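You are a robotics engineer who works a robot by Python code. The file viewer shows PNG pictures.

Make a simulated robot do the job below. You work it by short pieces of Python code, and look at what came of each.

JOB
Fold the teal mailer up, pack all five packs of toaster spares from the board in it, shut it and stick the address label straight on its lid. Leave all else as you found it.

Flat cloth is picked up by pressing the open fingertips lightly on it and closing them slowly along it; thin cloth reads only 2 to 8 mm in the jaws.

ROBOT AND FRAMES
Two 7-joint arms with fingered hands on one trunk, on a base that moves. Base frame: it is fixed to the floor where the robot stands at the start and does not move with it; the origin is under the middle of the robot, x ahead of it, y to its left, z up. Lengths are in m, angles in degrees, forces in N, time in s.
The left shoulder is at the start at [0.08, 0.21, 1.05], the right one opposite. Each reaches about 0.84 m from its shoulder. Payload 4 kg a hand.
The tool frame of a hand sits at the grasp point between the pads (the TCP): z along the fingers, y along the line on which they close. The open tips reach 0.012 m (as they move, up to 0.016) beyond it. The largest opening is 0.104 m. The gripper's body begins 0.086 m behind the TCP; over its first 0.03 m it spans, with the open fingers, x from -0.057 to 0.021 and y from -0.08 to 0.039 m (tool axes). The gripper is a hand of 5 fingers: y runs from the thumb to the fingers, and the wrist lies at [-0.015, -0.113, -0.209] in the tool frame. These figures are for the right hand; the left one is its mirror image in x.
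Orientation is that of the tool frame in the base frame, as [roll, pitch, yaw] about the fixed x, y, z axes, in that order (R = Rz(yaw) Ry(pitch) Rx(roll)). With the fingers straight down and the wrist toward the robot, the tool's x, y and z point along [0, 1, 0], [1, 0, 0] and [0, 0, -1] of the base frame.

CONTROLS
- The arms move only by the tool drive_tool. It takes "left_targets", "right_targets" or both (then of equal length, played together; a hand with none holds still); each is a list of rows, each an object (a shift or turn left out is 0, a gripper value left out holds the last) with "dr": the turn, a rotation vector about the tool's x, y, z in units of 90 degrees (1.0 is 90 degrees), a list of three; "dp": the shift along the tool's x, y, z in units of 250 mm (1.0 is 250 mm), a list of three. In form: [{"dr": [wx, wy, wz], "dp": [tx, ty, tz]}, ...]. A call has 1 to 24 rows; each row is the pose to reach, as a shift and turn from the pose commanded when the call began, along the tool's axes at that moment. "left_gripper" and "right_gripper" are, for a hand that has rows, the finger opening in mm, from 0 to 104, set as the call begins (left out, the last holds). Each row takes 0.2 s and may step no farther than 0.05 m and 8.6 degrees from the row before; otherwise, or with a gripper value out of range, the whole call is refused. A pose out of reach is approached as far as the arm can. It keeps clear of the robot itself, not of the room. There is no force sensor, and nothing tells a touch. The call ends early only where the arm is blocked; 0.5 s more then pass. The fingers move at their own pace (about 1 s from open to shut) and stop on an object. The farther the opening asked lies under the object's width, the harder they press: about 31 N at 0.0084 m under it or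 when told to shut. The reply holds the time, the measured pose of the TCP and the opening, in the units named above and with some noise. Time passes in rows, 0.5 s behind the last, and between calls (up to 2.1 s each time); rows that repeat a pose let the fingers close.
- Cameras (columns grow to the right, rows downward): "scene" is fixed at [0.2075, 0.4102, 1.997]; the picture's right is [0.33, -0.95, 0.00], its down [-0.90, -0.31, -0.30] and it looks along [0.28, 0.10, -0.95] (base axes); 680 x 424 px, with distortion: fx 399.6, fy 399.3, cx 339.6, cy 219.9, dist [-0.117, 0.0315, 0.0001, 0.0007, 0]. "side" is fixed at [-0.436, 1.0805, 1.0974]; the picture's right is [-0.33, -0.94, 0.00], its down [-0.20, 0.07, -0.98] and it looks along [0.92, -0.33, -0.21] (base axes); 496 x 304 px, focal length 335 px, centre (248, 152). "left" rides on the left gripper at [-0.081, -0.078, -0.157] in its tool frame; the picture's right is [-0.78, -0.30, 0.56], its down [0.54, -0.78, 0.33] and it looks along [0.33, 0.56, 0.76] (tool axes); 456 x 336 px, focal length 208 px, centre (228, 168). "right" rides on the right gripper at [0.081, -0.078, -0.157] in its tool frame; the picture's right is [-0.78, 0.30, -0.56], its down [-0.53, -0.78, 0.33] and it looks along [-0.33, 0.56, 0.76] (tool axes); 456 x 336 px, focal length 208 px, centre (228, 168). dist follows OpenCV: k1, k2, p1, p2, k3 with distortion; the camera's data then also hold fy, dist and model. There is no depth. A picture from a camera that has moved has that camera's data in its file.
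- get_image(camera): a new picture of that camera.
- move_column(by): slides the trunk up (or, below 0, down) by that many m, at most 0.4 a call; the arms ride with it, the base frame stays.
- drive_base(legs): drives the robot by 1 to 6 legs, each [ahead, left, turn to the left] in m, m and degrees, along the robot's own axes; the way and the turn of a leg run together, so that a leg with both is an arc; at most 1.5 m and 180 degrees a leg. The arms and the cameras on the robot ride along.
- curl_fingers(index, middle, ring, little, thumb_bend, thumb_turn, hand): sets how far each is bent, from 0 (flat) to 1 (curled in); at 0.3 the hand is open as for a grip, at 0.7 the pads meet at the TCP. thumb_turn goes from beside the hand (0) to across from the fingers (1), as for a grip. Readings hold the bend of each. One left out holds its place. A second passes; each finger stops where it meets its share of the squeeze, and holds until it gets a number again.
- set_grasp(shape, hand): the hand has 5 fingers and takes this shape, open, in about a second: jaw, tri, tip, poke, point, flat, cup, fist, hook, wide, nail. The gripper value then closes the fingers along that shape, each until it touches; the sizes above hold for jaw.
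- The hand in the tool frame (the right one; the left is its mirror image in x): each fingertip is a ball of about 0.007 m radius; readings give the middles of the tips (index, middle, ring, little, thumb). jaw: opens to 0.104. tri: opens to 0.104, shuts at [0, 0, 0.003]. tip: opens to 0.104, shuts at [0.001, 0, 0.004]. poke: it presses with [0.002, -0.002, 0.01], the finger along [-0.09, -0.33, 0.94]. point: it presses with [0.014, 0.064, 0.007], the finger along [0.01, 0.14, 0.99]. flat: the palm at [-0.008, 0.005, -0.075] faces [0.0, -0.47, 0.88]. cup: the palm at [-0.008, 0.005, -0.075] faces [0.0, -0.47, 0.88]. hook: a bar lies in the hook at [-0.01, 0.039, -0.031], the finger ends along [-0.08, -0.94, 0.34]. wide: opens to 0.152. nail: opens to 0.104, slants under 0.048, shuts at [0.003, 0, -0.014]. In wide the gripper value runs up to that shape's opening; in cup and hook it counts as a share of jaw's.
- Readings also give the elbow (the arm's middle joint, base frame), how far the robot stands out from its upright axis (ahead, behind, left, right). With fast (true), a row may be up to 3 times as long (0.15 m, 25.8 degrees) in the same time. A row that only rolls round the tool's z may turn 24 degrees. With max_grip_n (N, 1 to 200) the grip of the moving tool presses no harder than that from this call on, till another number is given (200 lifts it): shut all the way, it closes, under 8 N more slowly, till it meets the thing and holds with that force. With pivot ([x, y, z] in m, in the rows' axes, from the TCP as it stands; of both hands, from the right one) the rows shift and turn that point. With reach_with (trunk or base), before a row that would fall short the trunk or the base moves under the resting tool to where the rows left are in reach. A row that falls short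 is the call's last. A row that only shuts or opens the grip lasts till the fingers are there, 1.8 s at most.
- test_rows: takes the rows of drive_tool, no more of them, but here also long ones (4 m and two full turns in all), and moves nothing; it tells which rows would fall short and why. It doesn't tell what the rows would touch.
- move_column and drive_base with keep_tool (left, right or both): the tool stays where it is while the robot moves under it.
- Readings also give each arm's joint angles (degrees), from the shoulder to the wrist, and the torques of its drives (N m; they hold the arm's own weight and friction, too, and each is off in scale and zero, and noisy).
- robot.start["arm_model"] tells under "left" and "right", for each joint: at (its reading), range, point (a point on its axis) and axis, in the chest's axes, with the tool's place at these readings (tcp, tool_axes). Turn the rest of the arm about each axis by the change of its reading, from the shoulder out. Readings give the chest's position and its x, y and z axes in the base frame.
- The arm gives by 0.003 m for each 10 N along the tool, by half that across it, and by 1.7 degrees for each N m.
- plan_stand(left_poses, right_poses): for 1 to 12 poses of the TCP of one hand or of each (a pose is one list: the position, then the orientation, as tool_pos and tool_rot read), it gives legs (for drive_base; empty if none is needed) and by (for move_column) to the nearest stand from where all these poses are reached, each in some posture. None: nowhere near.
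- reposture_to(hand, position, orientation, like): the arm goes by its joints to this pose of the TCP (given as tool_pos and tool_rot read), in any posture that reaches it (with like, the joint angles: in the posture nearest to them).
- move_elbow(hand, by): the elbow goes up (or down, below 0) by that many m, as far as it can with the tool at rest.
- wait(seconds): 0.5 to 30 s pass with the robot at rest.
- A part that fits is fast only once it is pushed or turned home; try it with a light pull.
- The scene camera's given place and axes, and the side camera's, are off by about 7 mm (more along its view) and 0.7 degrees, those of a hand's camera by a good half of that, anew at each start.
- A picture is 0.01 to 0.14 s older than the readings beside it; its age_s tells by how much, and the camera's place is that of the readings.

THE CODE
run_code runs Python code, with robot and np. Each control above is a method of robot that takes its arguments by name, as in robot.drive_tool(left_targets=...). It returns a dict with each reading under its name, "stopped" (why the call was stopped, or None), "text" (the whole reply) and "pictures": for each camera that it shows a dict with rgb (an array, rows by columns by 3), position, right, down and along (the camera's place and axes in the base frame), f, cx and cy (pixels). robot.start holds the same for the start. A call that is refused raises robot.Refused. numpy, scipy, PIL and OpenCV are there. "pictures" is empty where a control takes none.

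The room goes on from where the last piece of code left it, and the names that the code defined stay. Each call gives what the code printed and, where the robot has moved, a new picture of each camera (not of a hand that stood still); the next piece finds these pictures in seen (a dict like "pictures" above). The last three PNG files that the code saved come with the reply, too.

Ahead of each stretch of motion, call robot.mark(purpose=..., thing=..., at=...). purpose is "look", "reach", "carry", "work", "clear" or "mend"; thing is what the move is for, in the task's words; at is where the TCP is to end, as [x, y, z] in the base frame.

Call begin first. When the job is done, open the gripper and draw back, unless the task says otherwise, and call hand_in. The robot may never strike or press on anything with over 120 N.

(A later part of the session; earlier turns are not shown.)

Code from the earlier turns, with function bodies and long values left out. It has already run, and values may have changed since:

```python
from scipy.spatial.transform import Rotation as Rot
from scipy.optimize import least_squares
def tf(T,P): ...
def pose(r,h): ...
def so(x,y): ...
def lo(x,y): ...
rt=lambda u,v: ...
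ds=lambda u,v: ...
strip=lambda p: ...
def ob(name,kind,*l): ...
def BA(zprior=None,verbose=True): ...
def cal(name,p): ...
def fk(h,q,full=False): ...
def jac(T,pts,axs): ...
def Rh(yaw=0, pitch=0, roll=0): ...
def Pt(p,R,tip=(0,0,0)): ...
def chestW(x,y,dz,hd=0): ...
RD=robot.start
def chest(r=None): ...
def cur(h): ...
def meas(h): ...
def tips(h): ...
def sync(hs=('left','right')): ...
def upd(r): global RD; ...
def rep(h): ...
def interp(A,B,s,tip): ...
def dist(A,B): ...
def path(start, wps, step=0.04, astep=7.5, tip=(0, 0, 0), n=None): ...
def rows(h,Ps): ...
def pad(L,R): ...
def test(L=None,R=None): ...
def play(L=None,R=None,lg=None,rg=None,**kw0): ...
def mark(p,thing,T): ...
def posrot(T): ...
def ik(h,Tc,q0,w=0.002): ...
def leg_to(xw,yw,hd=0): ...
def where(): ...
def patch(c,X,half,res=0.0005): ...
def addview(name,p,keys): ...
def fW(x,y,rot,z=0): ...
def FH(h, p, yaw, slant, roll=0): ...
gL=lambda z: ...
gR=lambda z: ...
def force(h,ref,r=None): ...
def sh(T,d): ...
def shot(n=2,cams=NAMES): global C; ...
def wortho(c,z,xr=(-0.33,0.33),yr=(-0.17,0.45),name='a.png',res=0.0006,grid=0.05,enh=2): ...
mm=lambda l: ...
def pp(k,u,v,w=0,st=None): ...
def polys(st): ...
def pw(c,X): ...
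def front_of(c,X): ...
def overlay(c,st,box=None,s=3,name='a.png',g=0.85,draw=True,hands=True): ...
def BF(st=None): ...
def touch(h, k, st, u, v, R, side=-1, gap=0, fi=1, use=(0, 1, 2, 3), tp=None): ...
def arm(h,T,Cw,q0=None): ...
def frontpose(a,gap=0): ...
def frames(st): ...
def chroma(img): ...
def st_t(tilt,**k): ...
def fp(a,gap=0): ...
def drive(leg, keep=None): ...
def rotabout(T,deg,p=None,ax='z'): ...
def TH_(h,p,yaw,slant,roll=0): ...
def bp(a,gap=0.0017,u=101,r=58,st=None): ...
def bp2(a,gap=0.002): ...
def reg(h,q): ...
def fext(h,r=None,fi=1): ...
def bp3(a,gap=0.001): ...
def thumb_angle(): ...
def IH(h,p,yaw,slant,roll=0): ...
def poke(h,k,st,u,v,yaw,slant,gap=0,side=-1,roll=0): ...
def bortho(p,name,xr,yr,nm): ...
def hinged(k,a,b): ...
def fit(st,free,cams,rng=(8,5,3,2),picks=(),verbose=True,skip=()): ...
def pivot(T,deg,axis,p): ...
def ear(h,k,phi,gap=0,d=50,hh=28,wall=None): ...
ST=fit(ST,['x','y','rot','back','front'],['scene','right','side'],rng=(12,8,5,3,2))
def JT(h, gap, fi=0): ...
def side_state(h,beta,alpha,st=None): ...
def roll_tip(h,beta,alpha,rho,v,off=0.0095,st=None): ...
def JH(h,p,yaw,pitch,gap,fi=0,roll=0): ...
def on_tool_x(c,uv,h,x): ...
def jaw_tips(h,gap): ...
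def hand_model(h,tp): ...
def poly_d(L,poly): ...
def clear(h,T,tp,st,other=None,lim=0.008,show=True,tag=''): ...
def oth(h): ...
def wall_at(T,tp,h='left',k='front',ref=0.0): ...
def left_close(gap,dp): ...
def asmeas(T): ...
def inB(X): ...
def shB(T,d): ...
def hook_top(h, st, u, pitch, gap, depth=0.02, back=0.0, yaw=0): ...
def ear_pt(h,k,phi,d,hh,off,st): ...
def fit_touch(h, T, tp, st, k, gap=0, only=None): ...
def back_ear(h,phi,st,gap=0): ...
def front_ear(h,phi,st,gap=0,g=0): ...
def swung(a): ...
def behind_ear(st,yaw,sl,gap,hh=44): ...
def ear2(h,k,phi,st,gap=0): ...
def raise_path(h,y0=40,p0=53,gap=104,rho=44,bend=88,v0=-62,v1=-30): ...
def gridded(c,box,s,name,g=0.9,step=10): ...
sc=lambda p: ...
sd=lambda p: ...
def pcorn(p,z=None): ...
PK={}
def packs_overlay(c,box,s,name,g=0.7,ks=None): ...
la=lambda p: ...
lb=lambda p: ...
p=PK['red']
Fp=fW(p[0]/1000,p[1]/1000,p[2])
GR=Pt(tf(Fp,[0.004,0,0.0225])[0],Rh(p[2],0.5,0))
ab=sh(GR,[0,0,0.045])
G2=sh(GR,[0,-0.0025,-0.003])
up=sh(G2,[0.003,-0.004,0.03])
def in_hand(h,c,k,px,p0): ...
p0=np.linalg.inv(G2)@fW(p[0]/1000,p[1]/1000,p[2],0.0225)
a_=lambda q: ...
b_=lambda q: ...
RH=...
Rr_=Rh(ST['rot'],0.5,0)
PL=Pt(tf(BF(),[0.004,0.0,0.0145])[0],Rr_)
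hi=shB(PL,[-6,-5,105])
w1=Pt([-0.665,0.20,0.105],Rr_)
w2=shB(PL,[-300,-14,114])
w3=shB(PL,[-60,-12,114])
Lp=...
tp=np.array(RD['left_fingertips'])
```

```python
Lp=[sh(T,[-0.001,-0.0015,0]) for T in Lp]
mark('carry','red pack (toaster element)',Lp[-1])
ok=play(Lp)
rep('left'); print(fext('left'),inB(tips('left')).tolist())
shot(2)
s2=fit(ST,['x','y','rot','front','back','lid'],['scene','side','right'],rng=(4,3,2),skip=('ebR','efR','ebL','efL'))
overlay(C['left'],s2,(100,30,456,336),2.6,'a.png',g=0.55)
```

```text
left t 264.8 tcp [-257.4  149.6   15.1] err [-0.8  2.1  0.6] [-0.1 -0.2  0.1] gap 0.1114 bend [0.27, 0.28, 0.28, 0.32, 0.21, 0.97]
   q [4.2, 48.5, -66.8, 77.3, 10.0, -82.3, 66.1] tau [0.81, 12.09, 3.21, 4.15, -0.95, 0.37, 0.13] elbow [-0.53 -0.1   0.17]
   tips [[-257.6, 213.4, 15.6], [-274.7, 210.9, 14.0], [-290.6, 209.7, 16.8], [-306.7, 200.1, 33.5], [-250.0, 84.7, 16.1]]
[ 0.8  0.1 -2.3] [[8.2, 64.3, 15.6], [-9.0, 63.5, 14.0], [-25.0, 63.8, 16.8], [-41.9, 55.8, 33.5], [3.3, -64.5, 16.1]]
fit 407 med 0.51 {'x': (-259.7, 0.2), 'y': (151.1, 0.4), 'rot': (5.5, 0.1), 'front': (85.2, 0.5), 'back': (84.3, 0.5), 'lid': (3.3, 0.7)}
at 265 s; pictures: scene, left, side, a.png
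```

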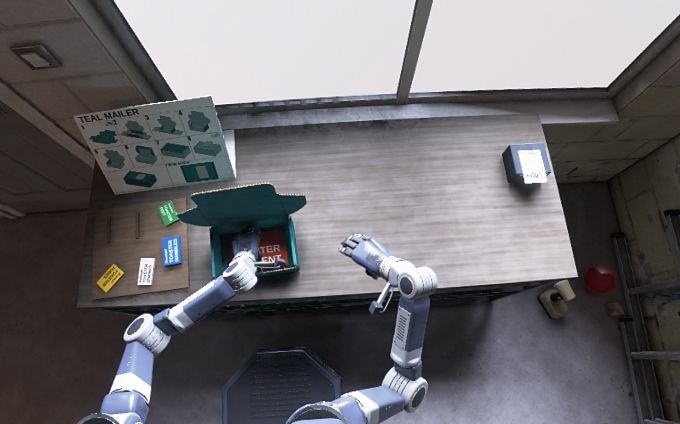

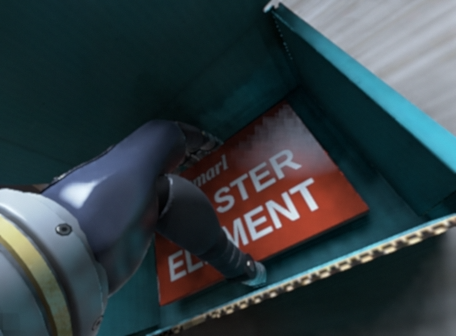

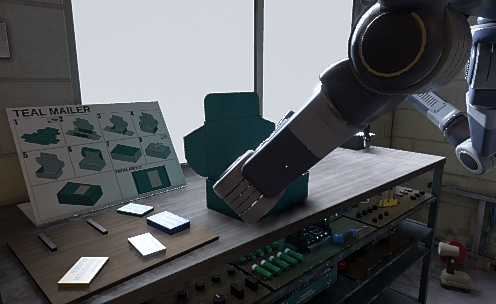

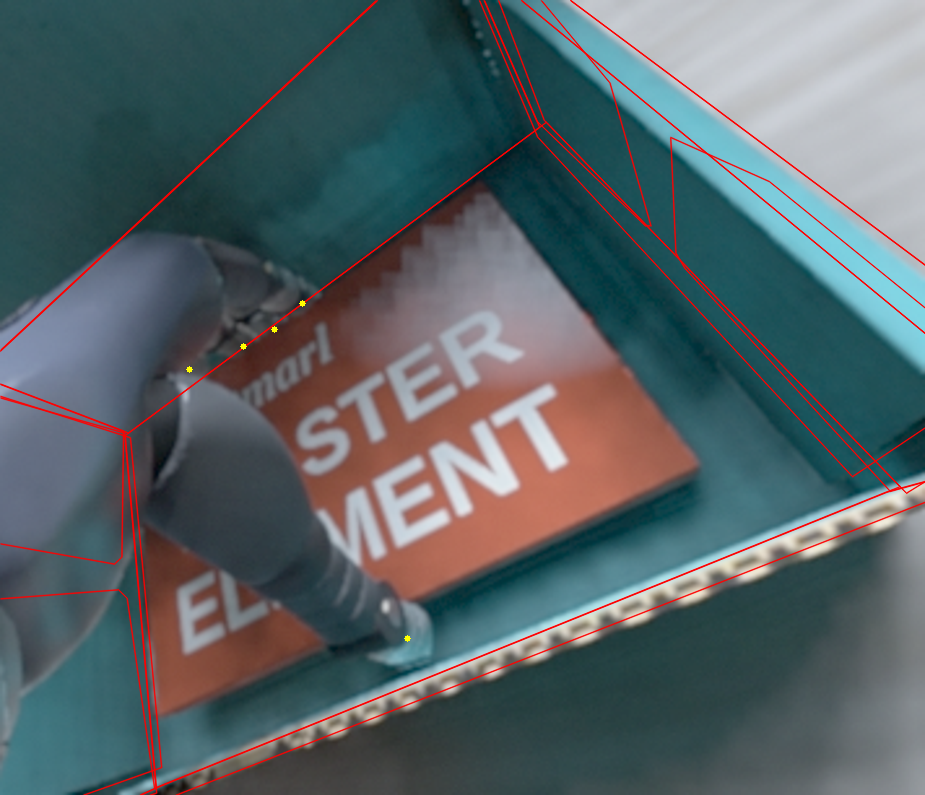

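```python
ST.update(s2); ST.update(x=-260.5,y=150.2)
ZB=0.0075
def grasp_pose(k,dz=0.0):
    p=PK[k]; Fp=fW(p[0]/1000,p[1]/1000,p[2]); return Pt(tf(Fp,[0.004,0,ZB+0.0138+dz])[0]+[-0.0008,-0.002,0],Rh(p[2],1,0))
def out_path(G,zt=0.118):
    c=cur('left'); u1=sh(c,[0,0,0.03]); b=inB(c[:3,3])[0]
    u2=Pt(tf(BF(),[b[0]/1000-0.006,-0.006,zt-0.012])[0],c[:3,:3])
    e=Pt(tf(BF(),[-0.17,-0.02,zt+0.004])[0],interp(c,G,0.3,(0,0,0))[:3,:3])
    return [(u1,0.018),(u2,0.035),(e,0.045)]
G=grasp_pose('yellow')
Lp=[cur('left')]+path(cur('left'),out_path(G)+[(sh(G,[0.03,0,0.06]),0.045),(sh(G,[0,0,0.022]),0.025),(sh(G,[0,0,0.004]),0.012)])
for i,T in enumerate(Lp): clear('left',T,jaw_tips('left',122),ST,oth('left'),lim=0.012,tag=f'{i} {inB(T[:3,3])[0]}')
test(Lp)
```

```text
0 [ 3.6 -3.1 14.5] base:-0(t3) front:-3(t3) back:1(m2) table:1(t3)
1 [ 3.6 -3.1 32.3] front:-1(t3) back:3(m2)
2 [ 2.6 -3.6 55.4] front:0(t3) back:6(m2) lid:10(m2)
3 [-0.8 -5.2 89.9] front:2(t3) lid:10(m2)
4 [-26.   -8.  108.3] 
5 [-70.2 -11.7 112.5] 
6 [-114.4  -15.4  116.7] 
7 [-158.7  -19.1  120.9] 
8 [-202.8  -19.9  117.2] 
9 [-246.9  -19.7  110.7] 
10 [-291.   -19.5  104.2] 
11 [-335.1  -19.4   97.7] 
12 [-379.2  -19.2   91.2] 
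13 [-423.3  -19.    84.7] 
14 [-453.9  -18.2   72.2] 
15 [-469.2  -16.8   52.7] 
16 [-476.6  -16.    37.2] 
17 [-476.6  -16.    25.3] table:11(t3)
every row is in reach
left fingertips at the last pose, as now bent (base frame): [[0.206, 1.149, 0.785], [0.21, 1.165, 0.783], [0.215, 1.18, 0.786], [0.213, 1.199, 0.802], [0.086, 1.196, 0.783]]
at 265 s; pictures: scene, side
```

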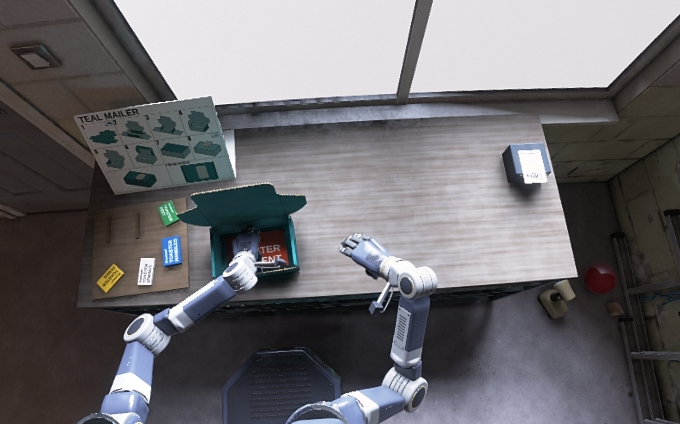

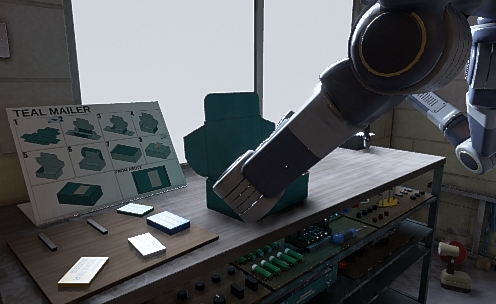

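```python
mark('reach','yellow pack (toaster fuses)',Lp[-1])
ok=play(Lp[:4],lg=121)
ok=play(Lp[4:],lg=97)
rep('left'); print(RD['left_fingertips'],fext('left'))
p=PK['yellow']; Fp=fW(p[0]/1000,p[1]/1000,p[2]); print(np.round(tf(np.linalg.inv(Fp),tips('left'))*1000,1).tolist())
shot(3)
s2=fit(ST,['x','y','rot','front','back','lid'],['scene','side','right'],rng=(4,3,2),skip=('ebR','efR','ebL','efL'))
packs_overlay(C['left'],(150,100,330,280),5,'a.png',ks=['yellow']); packs_overlay(C['side'],(40,225,140,304),9,'b.png',ks=[' '][:0] or ['blue'])
overlay(C['scene'],s2,(170,170,330,300),6,'c.png',g=0.6,draw=False)
```

```text
left t 271.0 tcp [-732.7   89.7   25.6] err [0.7 1.2 0.3] [-0.2 -0.1  0.5] gap 0.0944 bend [0.32, 0.33, 0.32, 0.33, 0.35, 0.97]
   q [72.1, 52.3, -56.1, 64.0, 76.0, -81.3, -65.8] tau [0.14, 12.57, 3.13, 4.01, 0.76, 0.32, 0.19] elbow [-0.71 -0.27  0.18]
   tips [[-691.3, 127.5, 22.1], [-703.5, 139.0, 22.7], [-714.4, 150.2, 26.1], [-729.3, 158.5, 44.2], [-770.4, 47.2, 22.5]]
[[-0.0057, 0.0557, 0.0044], [0.0111, 0.0561, 0.0037], [0.0267, 0.0573, 0.0003], [0.0432, 0.0538, -0.0179], [-0.0002, -0.0569, 0.0022]] [ 0.9  1.1 -1.9]
[[9.7, 55.1, 22.1], [-7.1, 55.4, 22.7], [-22.7, 56.4, 26.1], [-39.2, 52.5, 44.2], [5.2, -57.5, 22.5]]
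fit 440 med 0.55 {'x': (-261.3, 0.2), 'y': (152.4, 0.3), 'rot': (4.0, 0.1), 'front': (79.1, 0.3), 'back': (88.9, 0.5), 'lid': (-3.2, 0.7)}
at 271 s; pictures: scene, left, side, a.png, b.png, c.png
```

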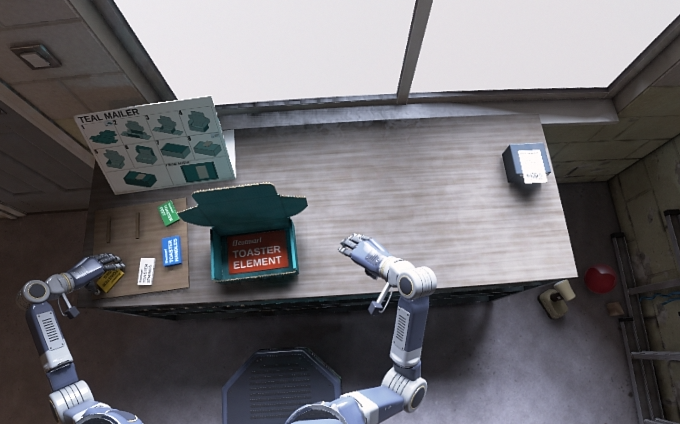

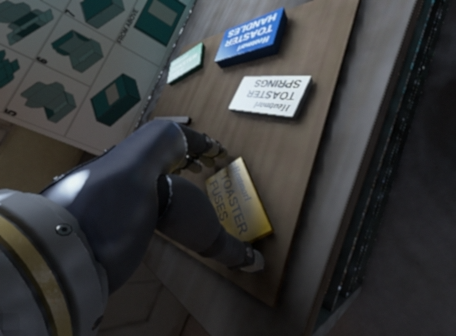

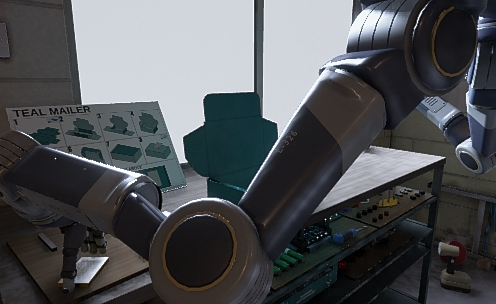

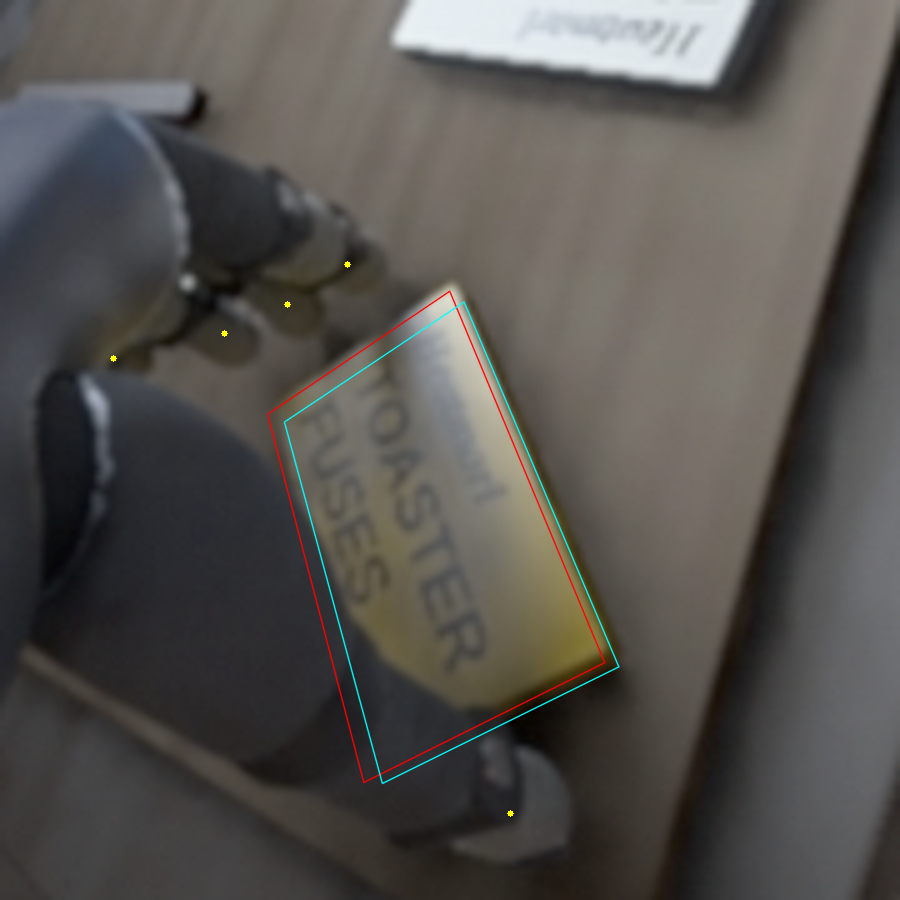

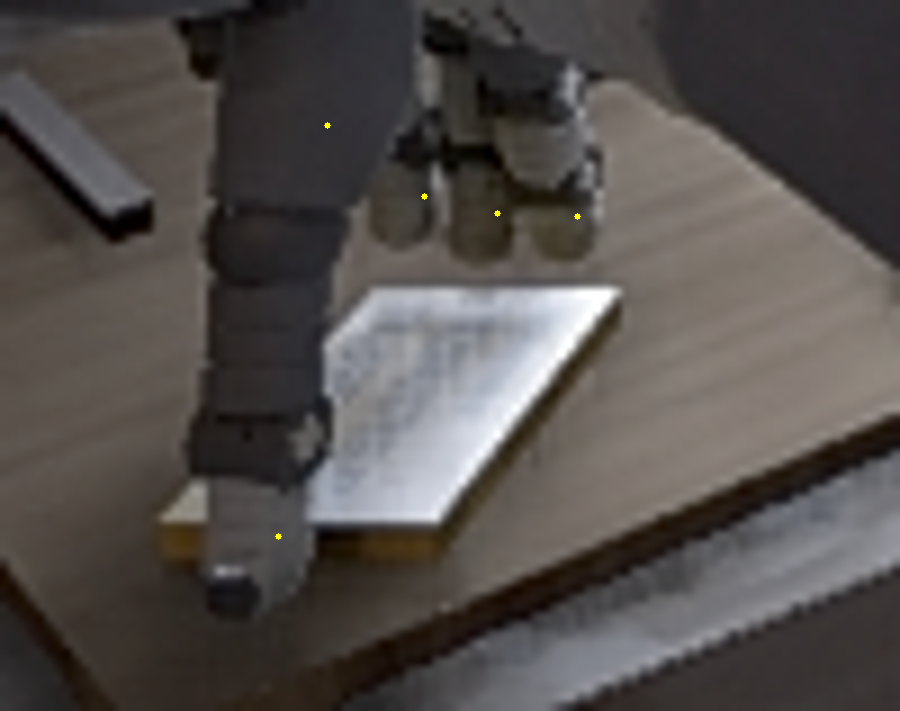

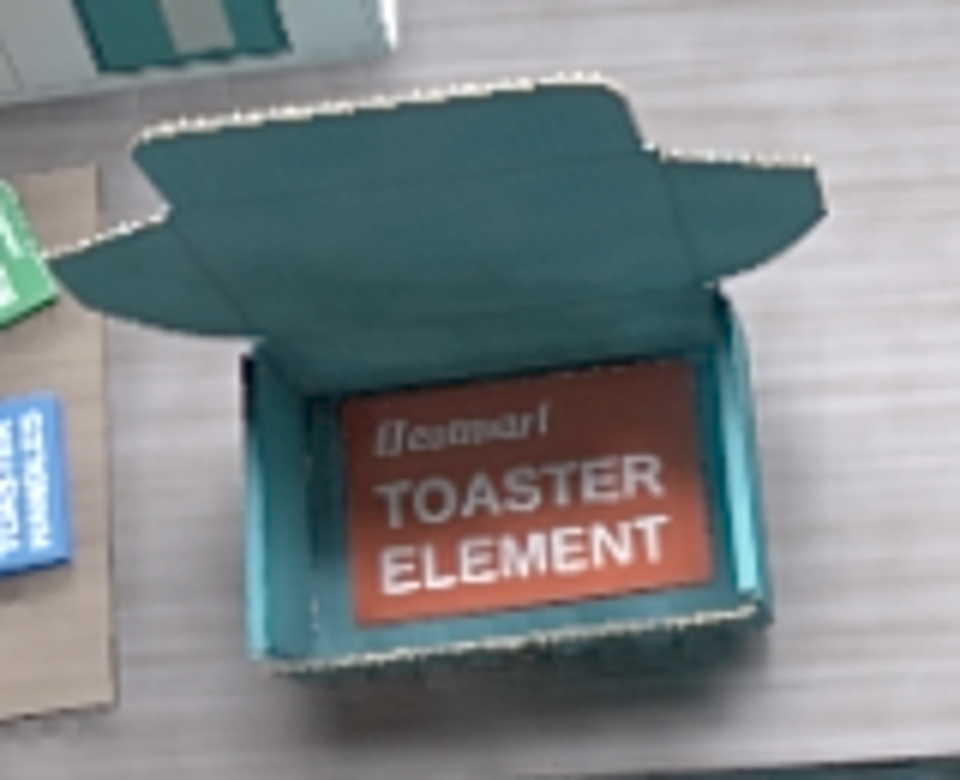

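```python
G2=sh(G,[0.001,0.0015,-0.0003])
play([G2]); rep('left'); print(fext('left'))
play([G2],lg=60,max_grip_n=12)
print(RD['left_finger_gap'],np.round(tf(np.linalg.inv(Fp),tips('left'))*1000,1).tolist(),fext('left'))
up=sh(G2,[0.004,0,0.028])
mark('carry','yellow pack (toaster fuses)',up)
play(path(G2,[up],step=0.012))
rep('left'); print(RD['left_fingertips'],fext('left'))
shot(3)
packs_overlay(C['left'],(150,100,330,280),5,'a.png',ks=['yellow']); packs_overlay(C['side'],(40,215,140,304),9,'b.png',ks=['blue'])
```

```text
left t 271.5 tcp [-730.8   92.3   20.6] err [ 1.6  2.3 -0.4] [-0.1 -0.1  0.6] gap 0.094 bend [0.32, 0.33, 0.32, 0.33, 0.35, 0.97]
   q [71.9, 52.0, -56.1, 63.5, 75.9, -80.8, -66.3] tau [-0.35, 11.36, 2.91, 3.05, 0.58, 0.27, 0.11] elbow [-0.71 -0.27  0.18]
   tips [[-689.5, 130.2, 17.2], [-702.5, 140.2, 17.7], [-712.7, 152.9, 21.3], [-727.5, 161.0, 39.4], [-768.5, 49.7, 17.4]]
[0.4 0.1 0.9]
0.0738 [[9.9, 45.0, 17.7], [-6.0, 44.9, 18.8], [-23.9, 44.6, 21.3], [-38.6, 42.7, 34.1], [4.6, -46.1, 17.5]] [0.5 0.8 1.1]
left t 273.3 tcp [-729.    92.4   47.5] err [-0.7  2.4 -1.5] [ 0.  -0.1  0. ] gap 0.0763 bend [0.41, 0.41, 0.43, 0.46, 0.41, 0.99]
   q [71.9, 53.7, -54.9, 66.4, 76.4, -83.5, -63.3] tau [0.22, 12.95, 3.54, 3.46, 0.88, 0.27, 0.14] elbow [-0.72 -0.26  0.19]
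   tips [[-694.1, 121.2, 43.9], [-707.7, 132.7, 43.8], [-720.9, 142.4, 48.6], [-733.6, 151.4, 62.0], [-758.8, 59.6, 43.8]]
[[-0.0065, 0.0447, 0.0045], [0.0113, 0.0441, 0.0045], [0.0276, 0.0424, -0.0003], [0.043, 0.0408, -0.0138], [0.0, -0.0444, 0.0029]] [ 1.   1.6 -2.6]
at 273 s; pictures: scene, left, side, a.png, b.png
```

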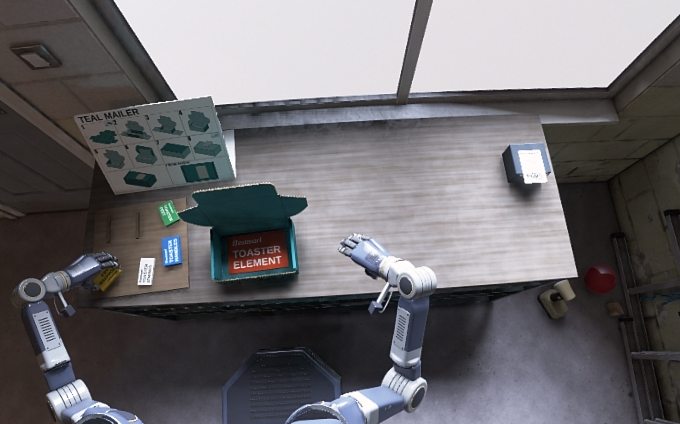

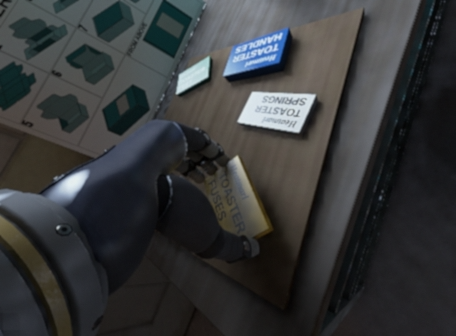

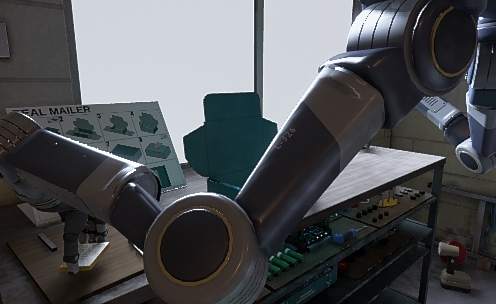

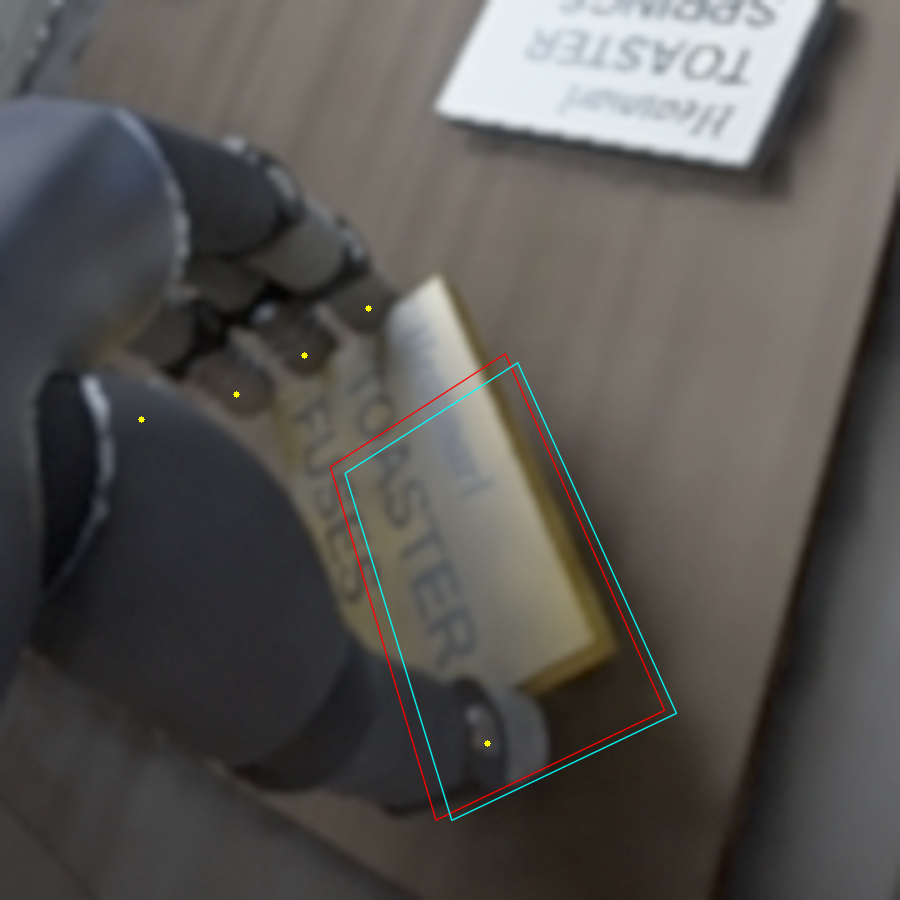

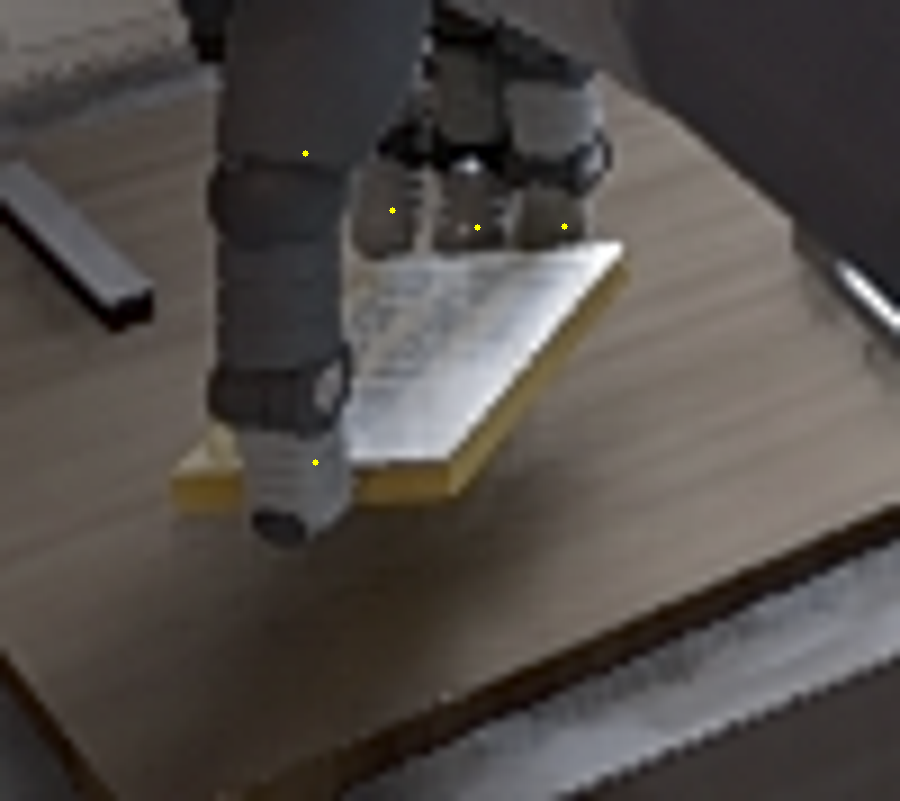

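```python
ST.update(x=-260.8,y=150.8,rot=4.2,front=85,back=84.5,lid=2.5)
def place_pose(u,v,ztop): return Pt(tf(BF(),[u/1000+0.004,v/1000,ztop+0.0168])[0]+[0,-0.002,0],Rh(ST['rot'],1,0))
def in_path(PL,pre=()):
    b=inB(PL[:3,3])[0]; c=cur('left')
    w=Pt(tf(BF(),[-0.18,-0.018,0.122])[0],interp(c,PL,0.85,(0,0,0))[:3,:3]); hi=Pt(tf(BF(),[b[0]/1000-0.008,-0.004,0.112])[0],PL[:3,:3])
    return list(pre)+[(w,0.045),(hi,0.04),(sh(PL,[0,0,0.045]),0.025),(sh(PL,[0,0,0.01]),0.018),(PL,0.007)]
PL=place_pose(54,2,0.012)
Lp=path(cur('left'),in_path(PL,[(sh(cur('left'),[0.04,0.005,0.04]),0.03)]))
for i,T in enumerate(Lp): 
    r=clear('left',T,jaw_tips('left',92),ST,oth('left'),show=False); m=min(r.values(),key=lambda v:v[0])
    if m[0]<0.012: print(i,m)
mark('carry','yellow pack (toaster fuses)',PL)
ok=play(Lp)
rep('left'); print(fext('left'),inB(tips('left')).tolist())
shot(2)
s2=fit(ST,['x','y','rot','front','back','lid'],['scene','side','right'],rng=(4,3,2),skip=('ebR','efR','ebL','efL'))
overlay(C['left'],s2,(100,30,456,336),2.6,'a.png',g=0.55)
```

```text
15 (np.float64(0.011731799195502211), np.str_('m1'))
16 (np.float64(0.01082867081472058), np.str_('m1'))
17 (np.float64(0.009799002019176188), np.str_('m1'))
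18 (np.float64(0.009155799505554394), np.str_('m1'))
left t 278.2 tcp [-202.1  158.6   28.4] err [ 1.   3.6 -0.4] [ 0.1 -0.1 -0.1] gap 0.062 bend [0.47, 0.47, 0.47, 0.47, 0.45, 1.0]
   q [-6.2, 54.2, -64.6, 68.9, 12.0, -81.9, 68.8] tau [0.56, 12.99, 3.03, 3.78, -0.8, 0.21, 0.13] elbow [-0.48 -0.08  0.19]
   tips [[-198.2, 195.6, 25.5], [-215.3, 194.8, 25.2], [-231.7, 193.4, 28.0], [-247.7, 194.5, 42.0], [-199.2, 120.5, 23.8]]
[ 0.8  0.7 -2.2] [[65.7, 40.1, 25.5], [48.6, 40.6, 25.2], [32.2, 40.3, 28.0], [16.2, 42.6, 42.0], [59.2, -34.7, 23.8]]
fit 440 med 0.54 {'x': (-261.5, 0.2), 'y': (147.8, 0.3), 'rot': (4.0, 0.1), 'front': (81.7, 0.4), 'back': (85.8, 0.5), 'lid': (-0.2, 0.7)}
at 278 s; pictures: scene, left, side, a.png
```

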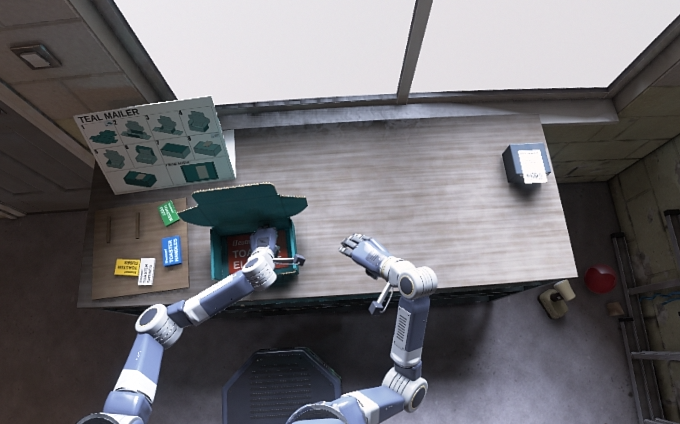

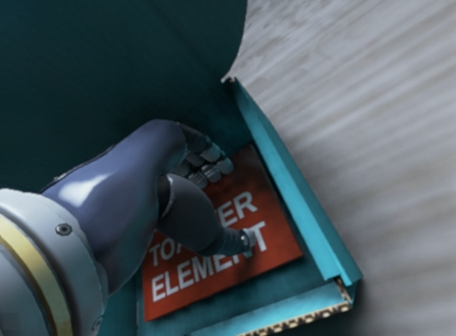

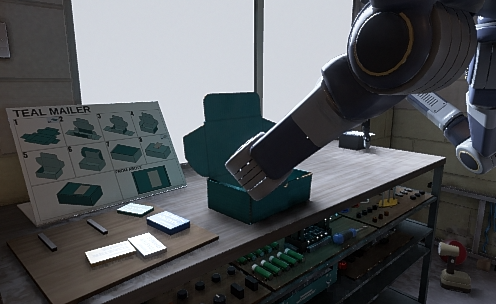

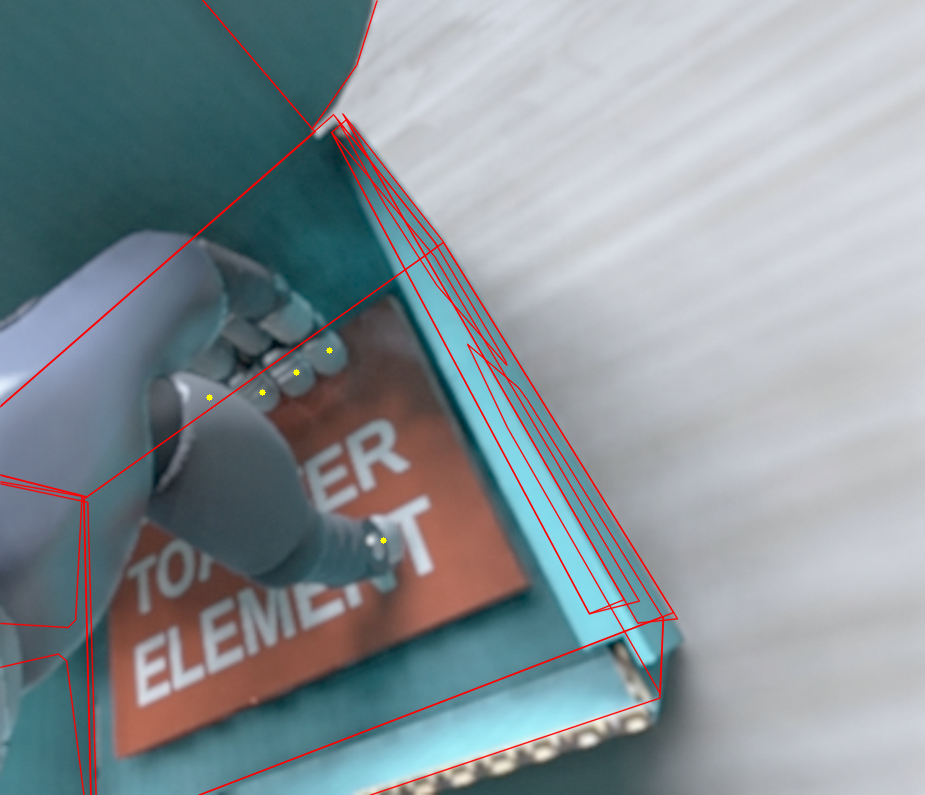

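```python
ST.update(x=-261,y=148.5,rot=4.0,front=83,back=85,lid=1)
ZB=0.0075
def grasp_pose(k,dz=0.0,off=0.004):
    p=PK[k]; Fp=fW(p[0]/1000,p[1]/1000,p[2]); return Pt(tf(Fp,[off,0,ZB+0.0138+dz])[0]+[-0.0008,-0.002,0],Rh(p[2],1,0))
G=grasp_pose('blue',0.0005,0.006)
Lp=path(cur('left'),out_path(G)+[(sh(G,[0.02,-0.004,0.07]),0.04),(sh(G,[0,0,0.025]),0.025),(sh(G,[0,0,0.006]),0.014),(G,0.006)])
for i,T in enumerate(Lp): 
    r=clear('left',T,jaw_tips('left',106),ST,oth('left'),show=False); r.pop('table'); k=min(r,key=lambda k:r[k][0])
    if r[k][0]<0.012: print(i,k,r[k])
mark('reach','blue pack (toaster handles)',G)
ok=play(Lp,lg=106)
rep('left'); print(fext('left'))
p=PK['blue']; Fp=fW(p[0]/1000,p[1]/1000,p[2]); print(np.round(tf(np.linalg.inv(Fp),tips('left'))*1000,1).tolist())
shot(4)
packs_overlay(C['left'],(100,80,400,336),3,'a.png',ks=['blue','white','green']); gridded(C['scene'],(100,230,190,300),10,'b.png'); gridded(C['side'],(70,215,180,280),8,'c.png')
```

```text
0 back (np.float64(0.003454325651950276), np.str_('m2'))
1 back (np.float64(0.007239634125659946), np.str_('m2'))
left t 281.8 tcp [-526.8  169.    21.8] err [0.4 1.8 0. ] [-0.2 -0.   0.3] gap 0.1038 bend [0.32, 0.29, 0.29, 0.29, 0.33, 0.97]
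   q [50.1, 40.9, -67.6, 90.1, 20.0, -71.2, 30.4] tau [0.04, 10.03, 3.24, 4.23, -0.39, 0.67, 0.19] elbow [-0.65 -0.21  0.14]
   tips [[-527.9, 225.4, 18.2], [-545.0, 227.1, 20.2], [-560.5, 225.8, 22.7], [-576.9, 220.2, 42.8], [-519.3, 109.2, 20.5]]
[ 0.5  0.8 -1.4]
[[11.3, 56.0, 18.2], [-5.4, 59.7, 20.2], [-21.0, 60.3, 22.7], [-37.9, 56.7, 42.8], [5.8, -60.4, 20.5]]
at 282 s; pictures: scene, left, side, a.png, b.png, c.png
```

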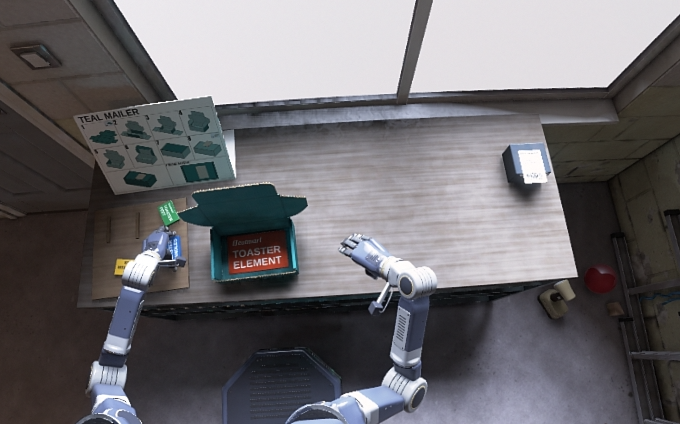

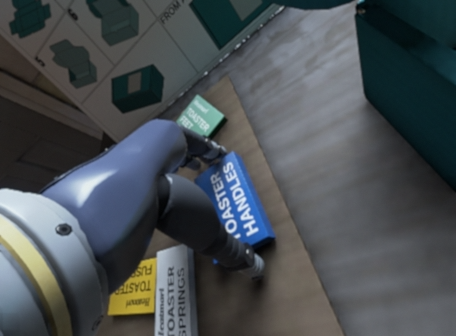

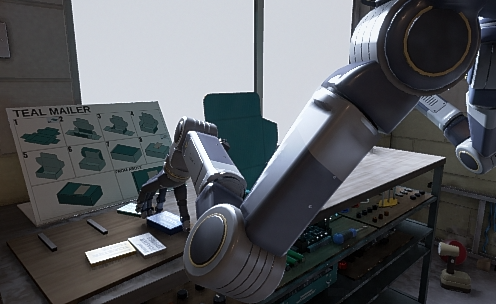

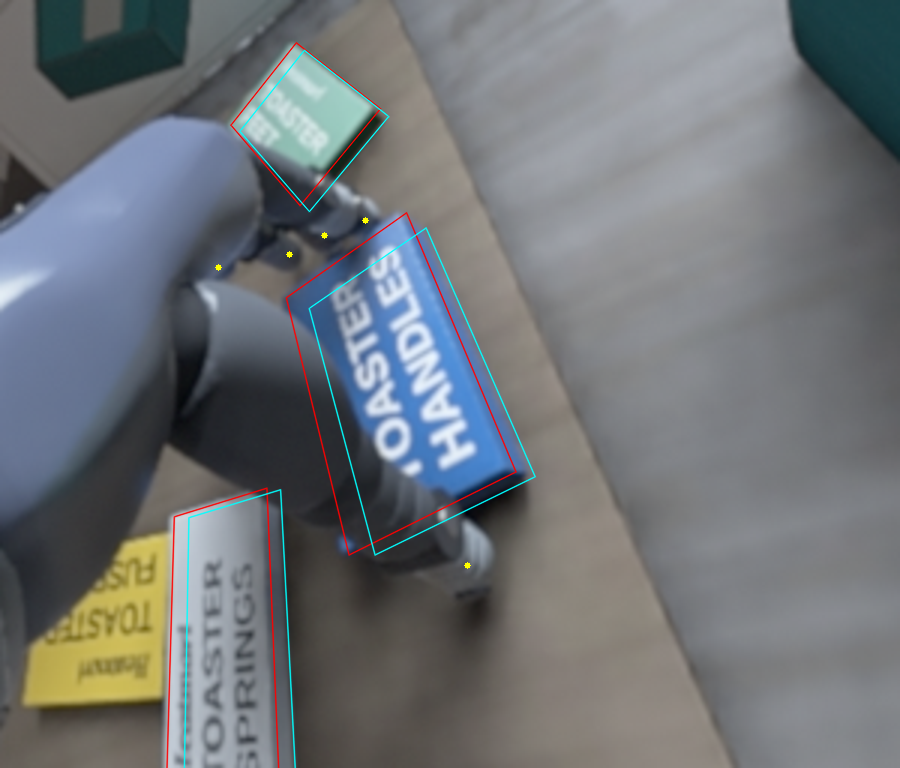

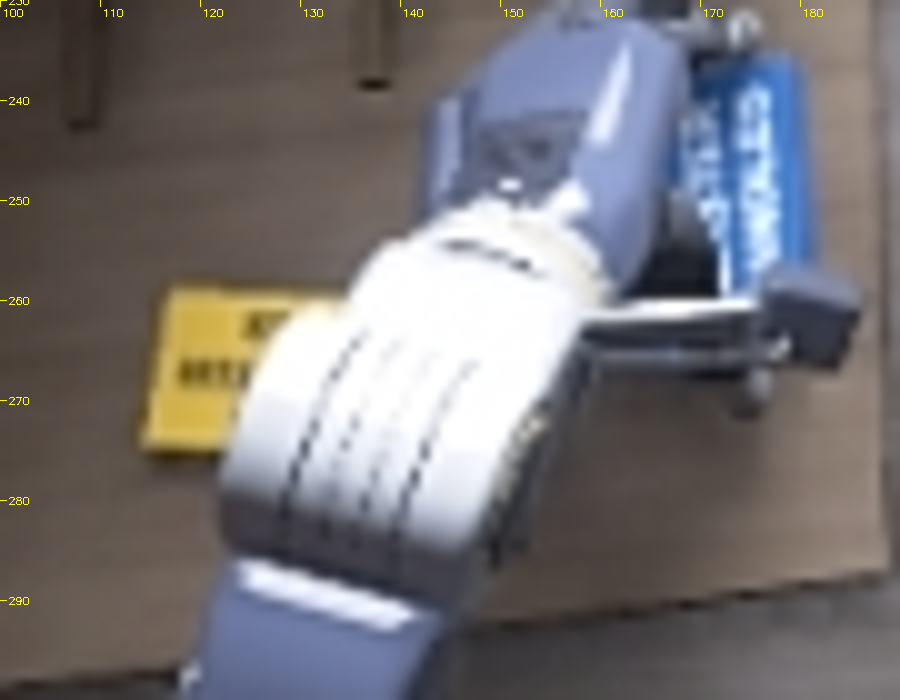

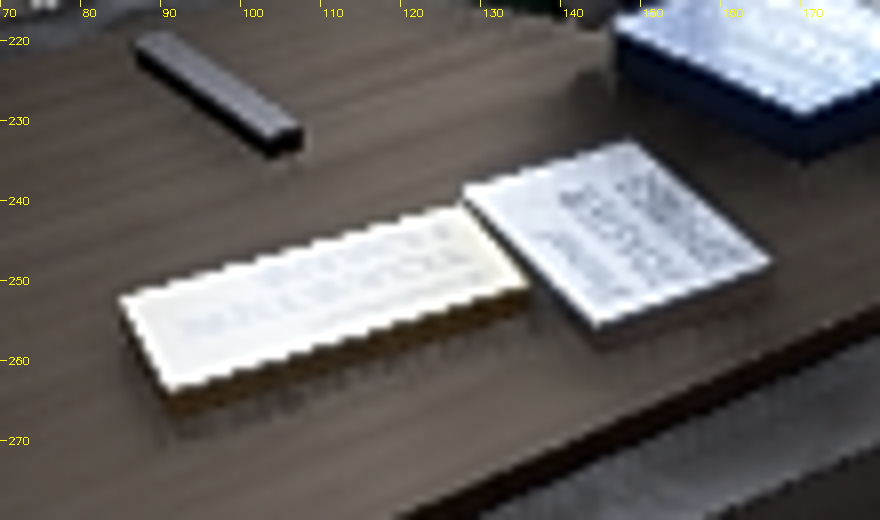

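```python
G2=sh(G,[0,0,-0.001])
play([G2],lg=70,max_grip_n=15)
g0=RD['left_finger_gap']; print(g0,np.round(tf(np.linalg.inv(Fp),tips('left'))*1000,1).tolist(),fext('left'))
up=sh(G2,[0.004,-0.003,0.035])
mark('carry','blue pack (toaster handles)',up)
play(path(G2,[up],step=0.014))
rep('left'); print(RD['left_fingertips'],fext('left'))
shot(3)
packs_overlay(C['left'],(150,100,330,280),5,'a.png',ks=['green']); gridded(C['side'],(120,180,210,250),10,'b.png')
```

```text
0.0911 [[9.9, 51.2, 18.1], [-7.0, 49.7, 17.5], [-23.6, 49.1, 22.0], [-38.2, 49.6, 37.7], [5.0, -56.8, 19.3]] [ 0.1  0.7 -0.2]
left t 283.5 tcp [-523.4  165.9   55.5] err [-0.2  1.7 -0.3] [-0.2 -0.1  0.3] gap 0.0935 bend [0.35, 0.38, 0.39, 0.39, 0.33, 0.98]
   q [49.0, 44.5, -66.2, 93.7, 22.6, -76.7, 32.0] tau [0.43, 9.81, 3.47, 4.22, -0.52, 0.6, 0.2] elbow [-0.66 -0.2   0.15]
   tips [[-524.1, 216.0, 51.5], [-541.1, 213.7, 51.6], [-556.9, 209.9, 55.9], [-572.7, 209.2, 71.2], [-517.8, 111.5, 51.5]]
[[-0.0056, 0.0497, 0.0047], [0.0115, 0.0496, 0.0046], [0.0277, 0.0479, 0.0002], [0.0434, 0.0494, -0.0151], [0.0013, -0.0547, 0.0032]] [ 0.6  1.9 -2. ]
at 283 s; pictures: scene, left, side, a.png, b.png
```

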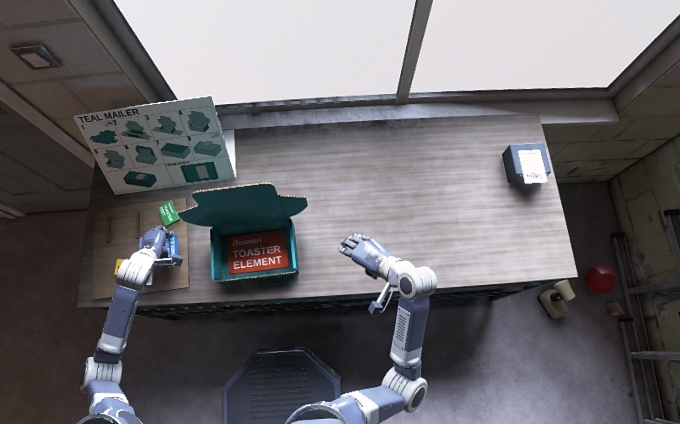

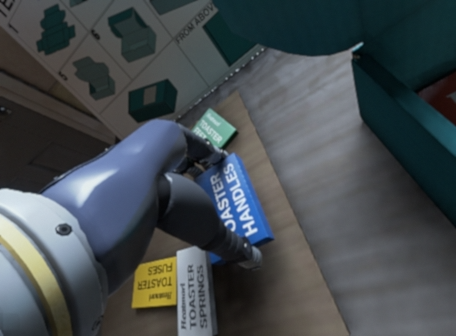

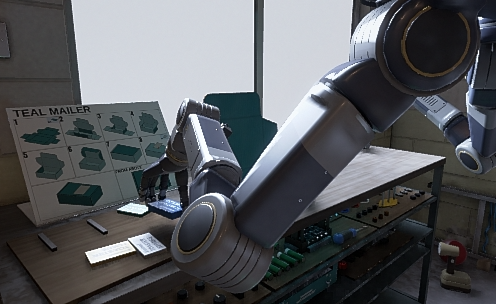

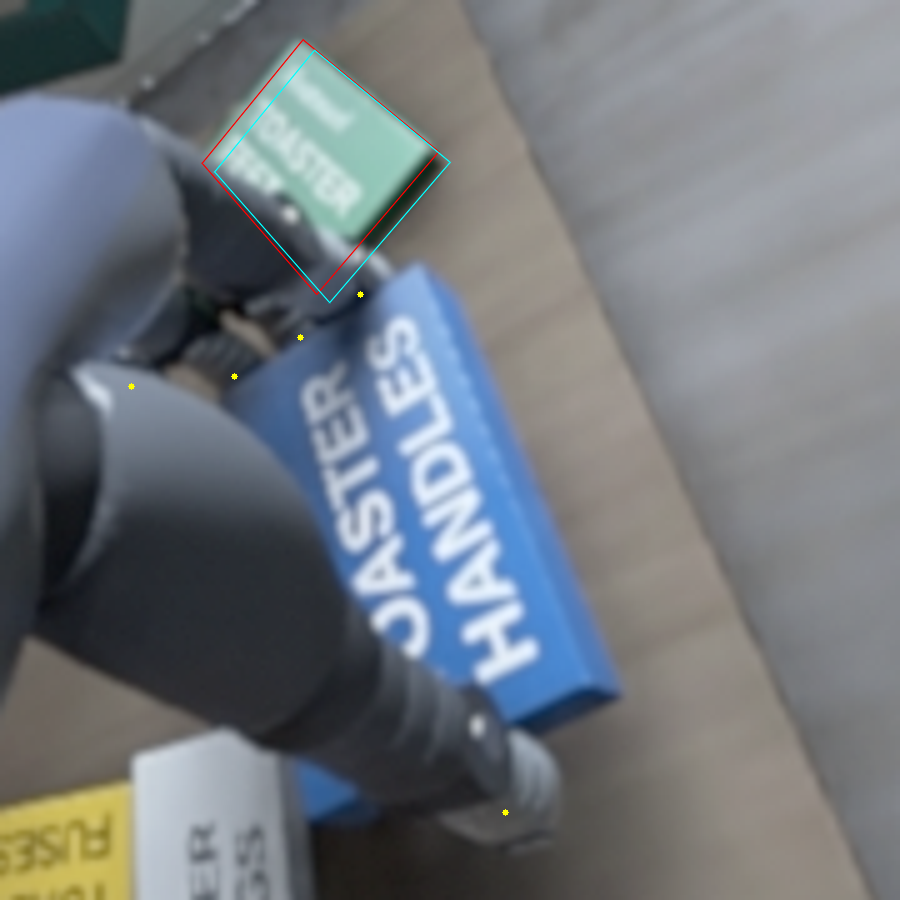

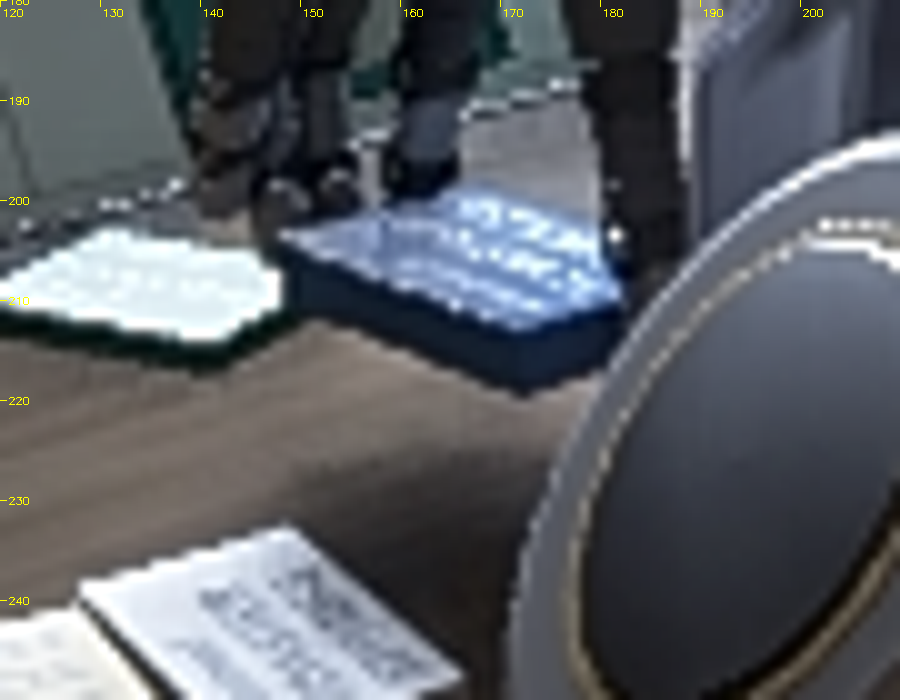

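```python
import inspect
print(np.round(cur('left'),4)); print(np.round(meas('left'),4))
print(ST); print(PK)
```

```text
[[-0.9926 -0.1212 -0.0021 -0.5232]
 [-0.1212  0.9925  0.0173  0.1642]
 [-0.      0.0175 -0.9998  0.0558]
 [ 0.      0.      0.      1.    ]]
[[-0.9921 -0.1258 -0.     -0.5234]
 [-0.1258  0.992   0.0141  0.1659]
 [-0.0017  0.014  -0.9999  0.0555]
 [ 0.      0.      0.      1.    ]]
{'front': 83, 'back': 85, 'lid': 1, 'tuck': 0.0, 'efL': 90, 'ebL': 90, 'wL': 0.0, 'oL': 90, 'sL': 90, 'iL': 90, 'efR': 90, 'ebR': 90, 'wR': 4, 'oR': 90, 'sR': 90, 'iR': 90, 'x': -261, 'y': 148.5, 'rot': 4.0, 'tilt': 0, 'roll': 0, 'z': 0}
{'red': array([-709.2039,  260.5309,    4.3166,  187.    ,  119.5   ,   22.9526,   14.9578]), 'green': array([-551.9493,  297.9679,   25.4307,   50.0634,   77.6178,   14.9968,    9.1638]), 'blue': array([-532.3799,  168.456 ,    6.9605,   55.4675,   90.6187,   21.5267,    8.609 ]), 'white': array([-614.7295,  107.4819,   -3.5884,   46.196 ,   86.3813,   14.6897,    7.9172]), 'yellow': array([-735.5263,   93.2426,  -42.274 ,   51.1436,   81.6594,   13.0262,    7.06  ])}
at 283 s; pictures: none, as the robot has not moved
```

```python
shot(2)
overlay(C['scene'],ST,(60,130,360,340),3,'a.png',draw=True)
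overlay(C['left'],ST,None,2,'b.png',draw=True)
overlay(C['side'],ST,(60,50,340,250),3,'c.png',draw=True)
PL=place_pose(-52,2,0.012); print(np.round(PL,4))
ip=in_path(PL,[(sh(cur('left'),[0,0,0.05]),0.03)])
for t in ip:
    T=t[0] if isinstance(t,tuple) else t
    print(np.round(T[:3,3],4), t[1] if isinstance(t,tuple) else None)
print(np.round(tips('left'),4))
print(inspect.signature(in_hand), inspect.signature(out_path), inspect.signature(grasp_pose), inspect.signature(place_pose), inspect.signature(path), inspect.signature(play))
print(RD['left'].keys() if 'left' in RD else RD.keys())
```

```text
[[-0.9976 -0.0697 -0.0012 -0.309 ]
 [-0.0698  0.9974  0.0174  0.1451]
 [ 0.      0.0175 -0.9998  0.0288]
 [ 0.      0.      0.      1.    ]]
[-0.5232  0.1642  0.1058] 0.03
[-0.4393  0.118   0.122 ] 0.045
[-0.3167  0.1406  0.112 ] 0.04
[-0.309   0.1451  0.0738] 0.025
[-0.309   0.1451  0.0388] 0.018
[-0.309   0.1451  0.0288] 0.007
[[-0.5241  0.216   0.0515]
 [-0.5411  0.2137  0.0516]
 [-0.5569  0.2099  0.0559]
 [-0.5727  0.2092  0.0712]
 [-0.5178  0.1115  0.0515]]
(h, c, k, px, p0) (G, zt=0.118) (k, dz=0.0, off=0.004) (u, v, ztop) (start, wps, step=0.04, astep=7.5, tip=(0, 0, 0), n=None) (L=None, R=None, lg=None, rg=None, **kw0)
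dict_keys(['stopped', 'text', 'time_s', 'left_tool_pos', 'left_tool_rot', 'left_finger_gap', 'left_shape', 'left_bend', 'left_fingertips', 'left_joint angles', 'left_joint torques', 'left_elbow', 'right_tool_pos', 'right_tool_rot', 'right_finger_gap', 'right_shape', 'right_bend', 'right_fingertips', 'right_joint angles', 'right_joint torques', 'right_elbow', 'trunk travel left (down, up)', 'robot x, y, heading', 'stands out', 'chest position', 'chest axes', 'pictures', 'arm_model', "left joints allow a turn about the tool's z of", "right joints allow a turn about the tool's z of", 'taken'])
at 283 s; pictures: a.png, b.png, c.png
```

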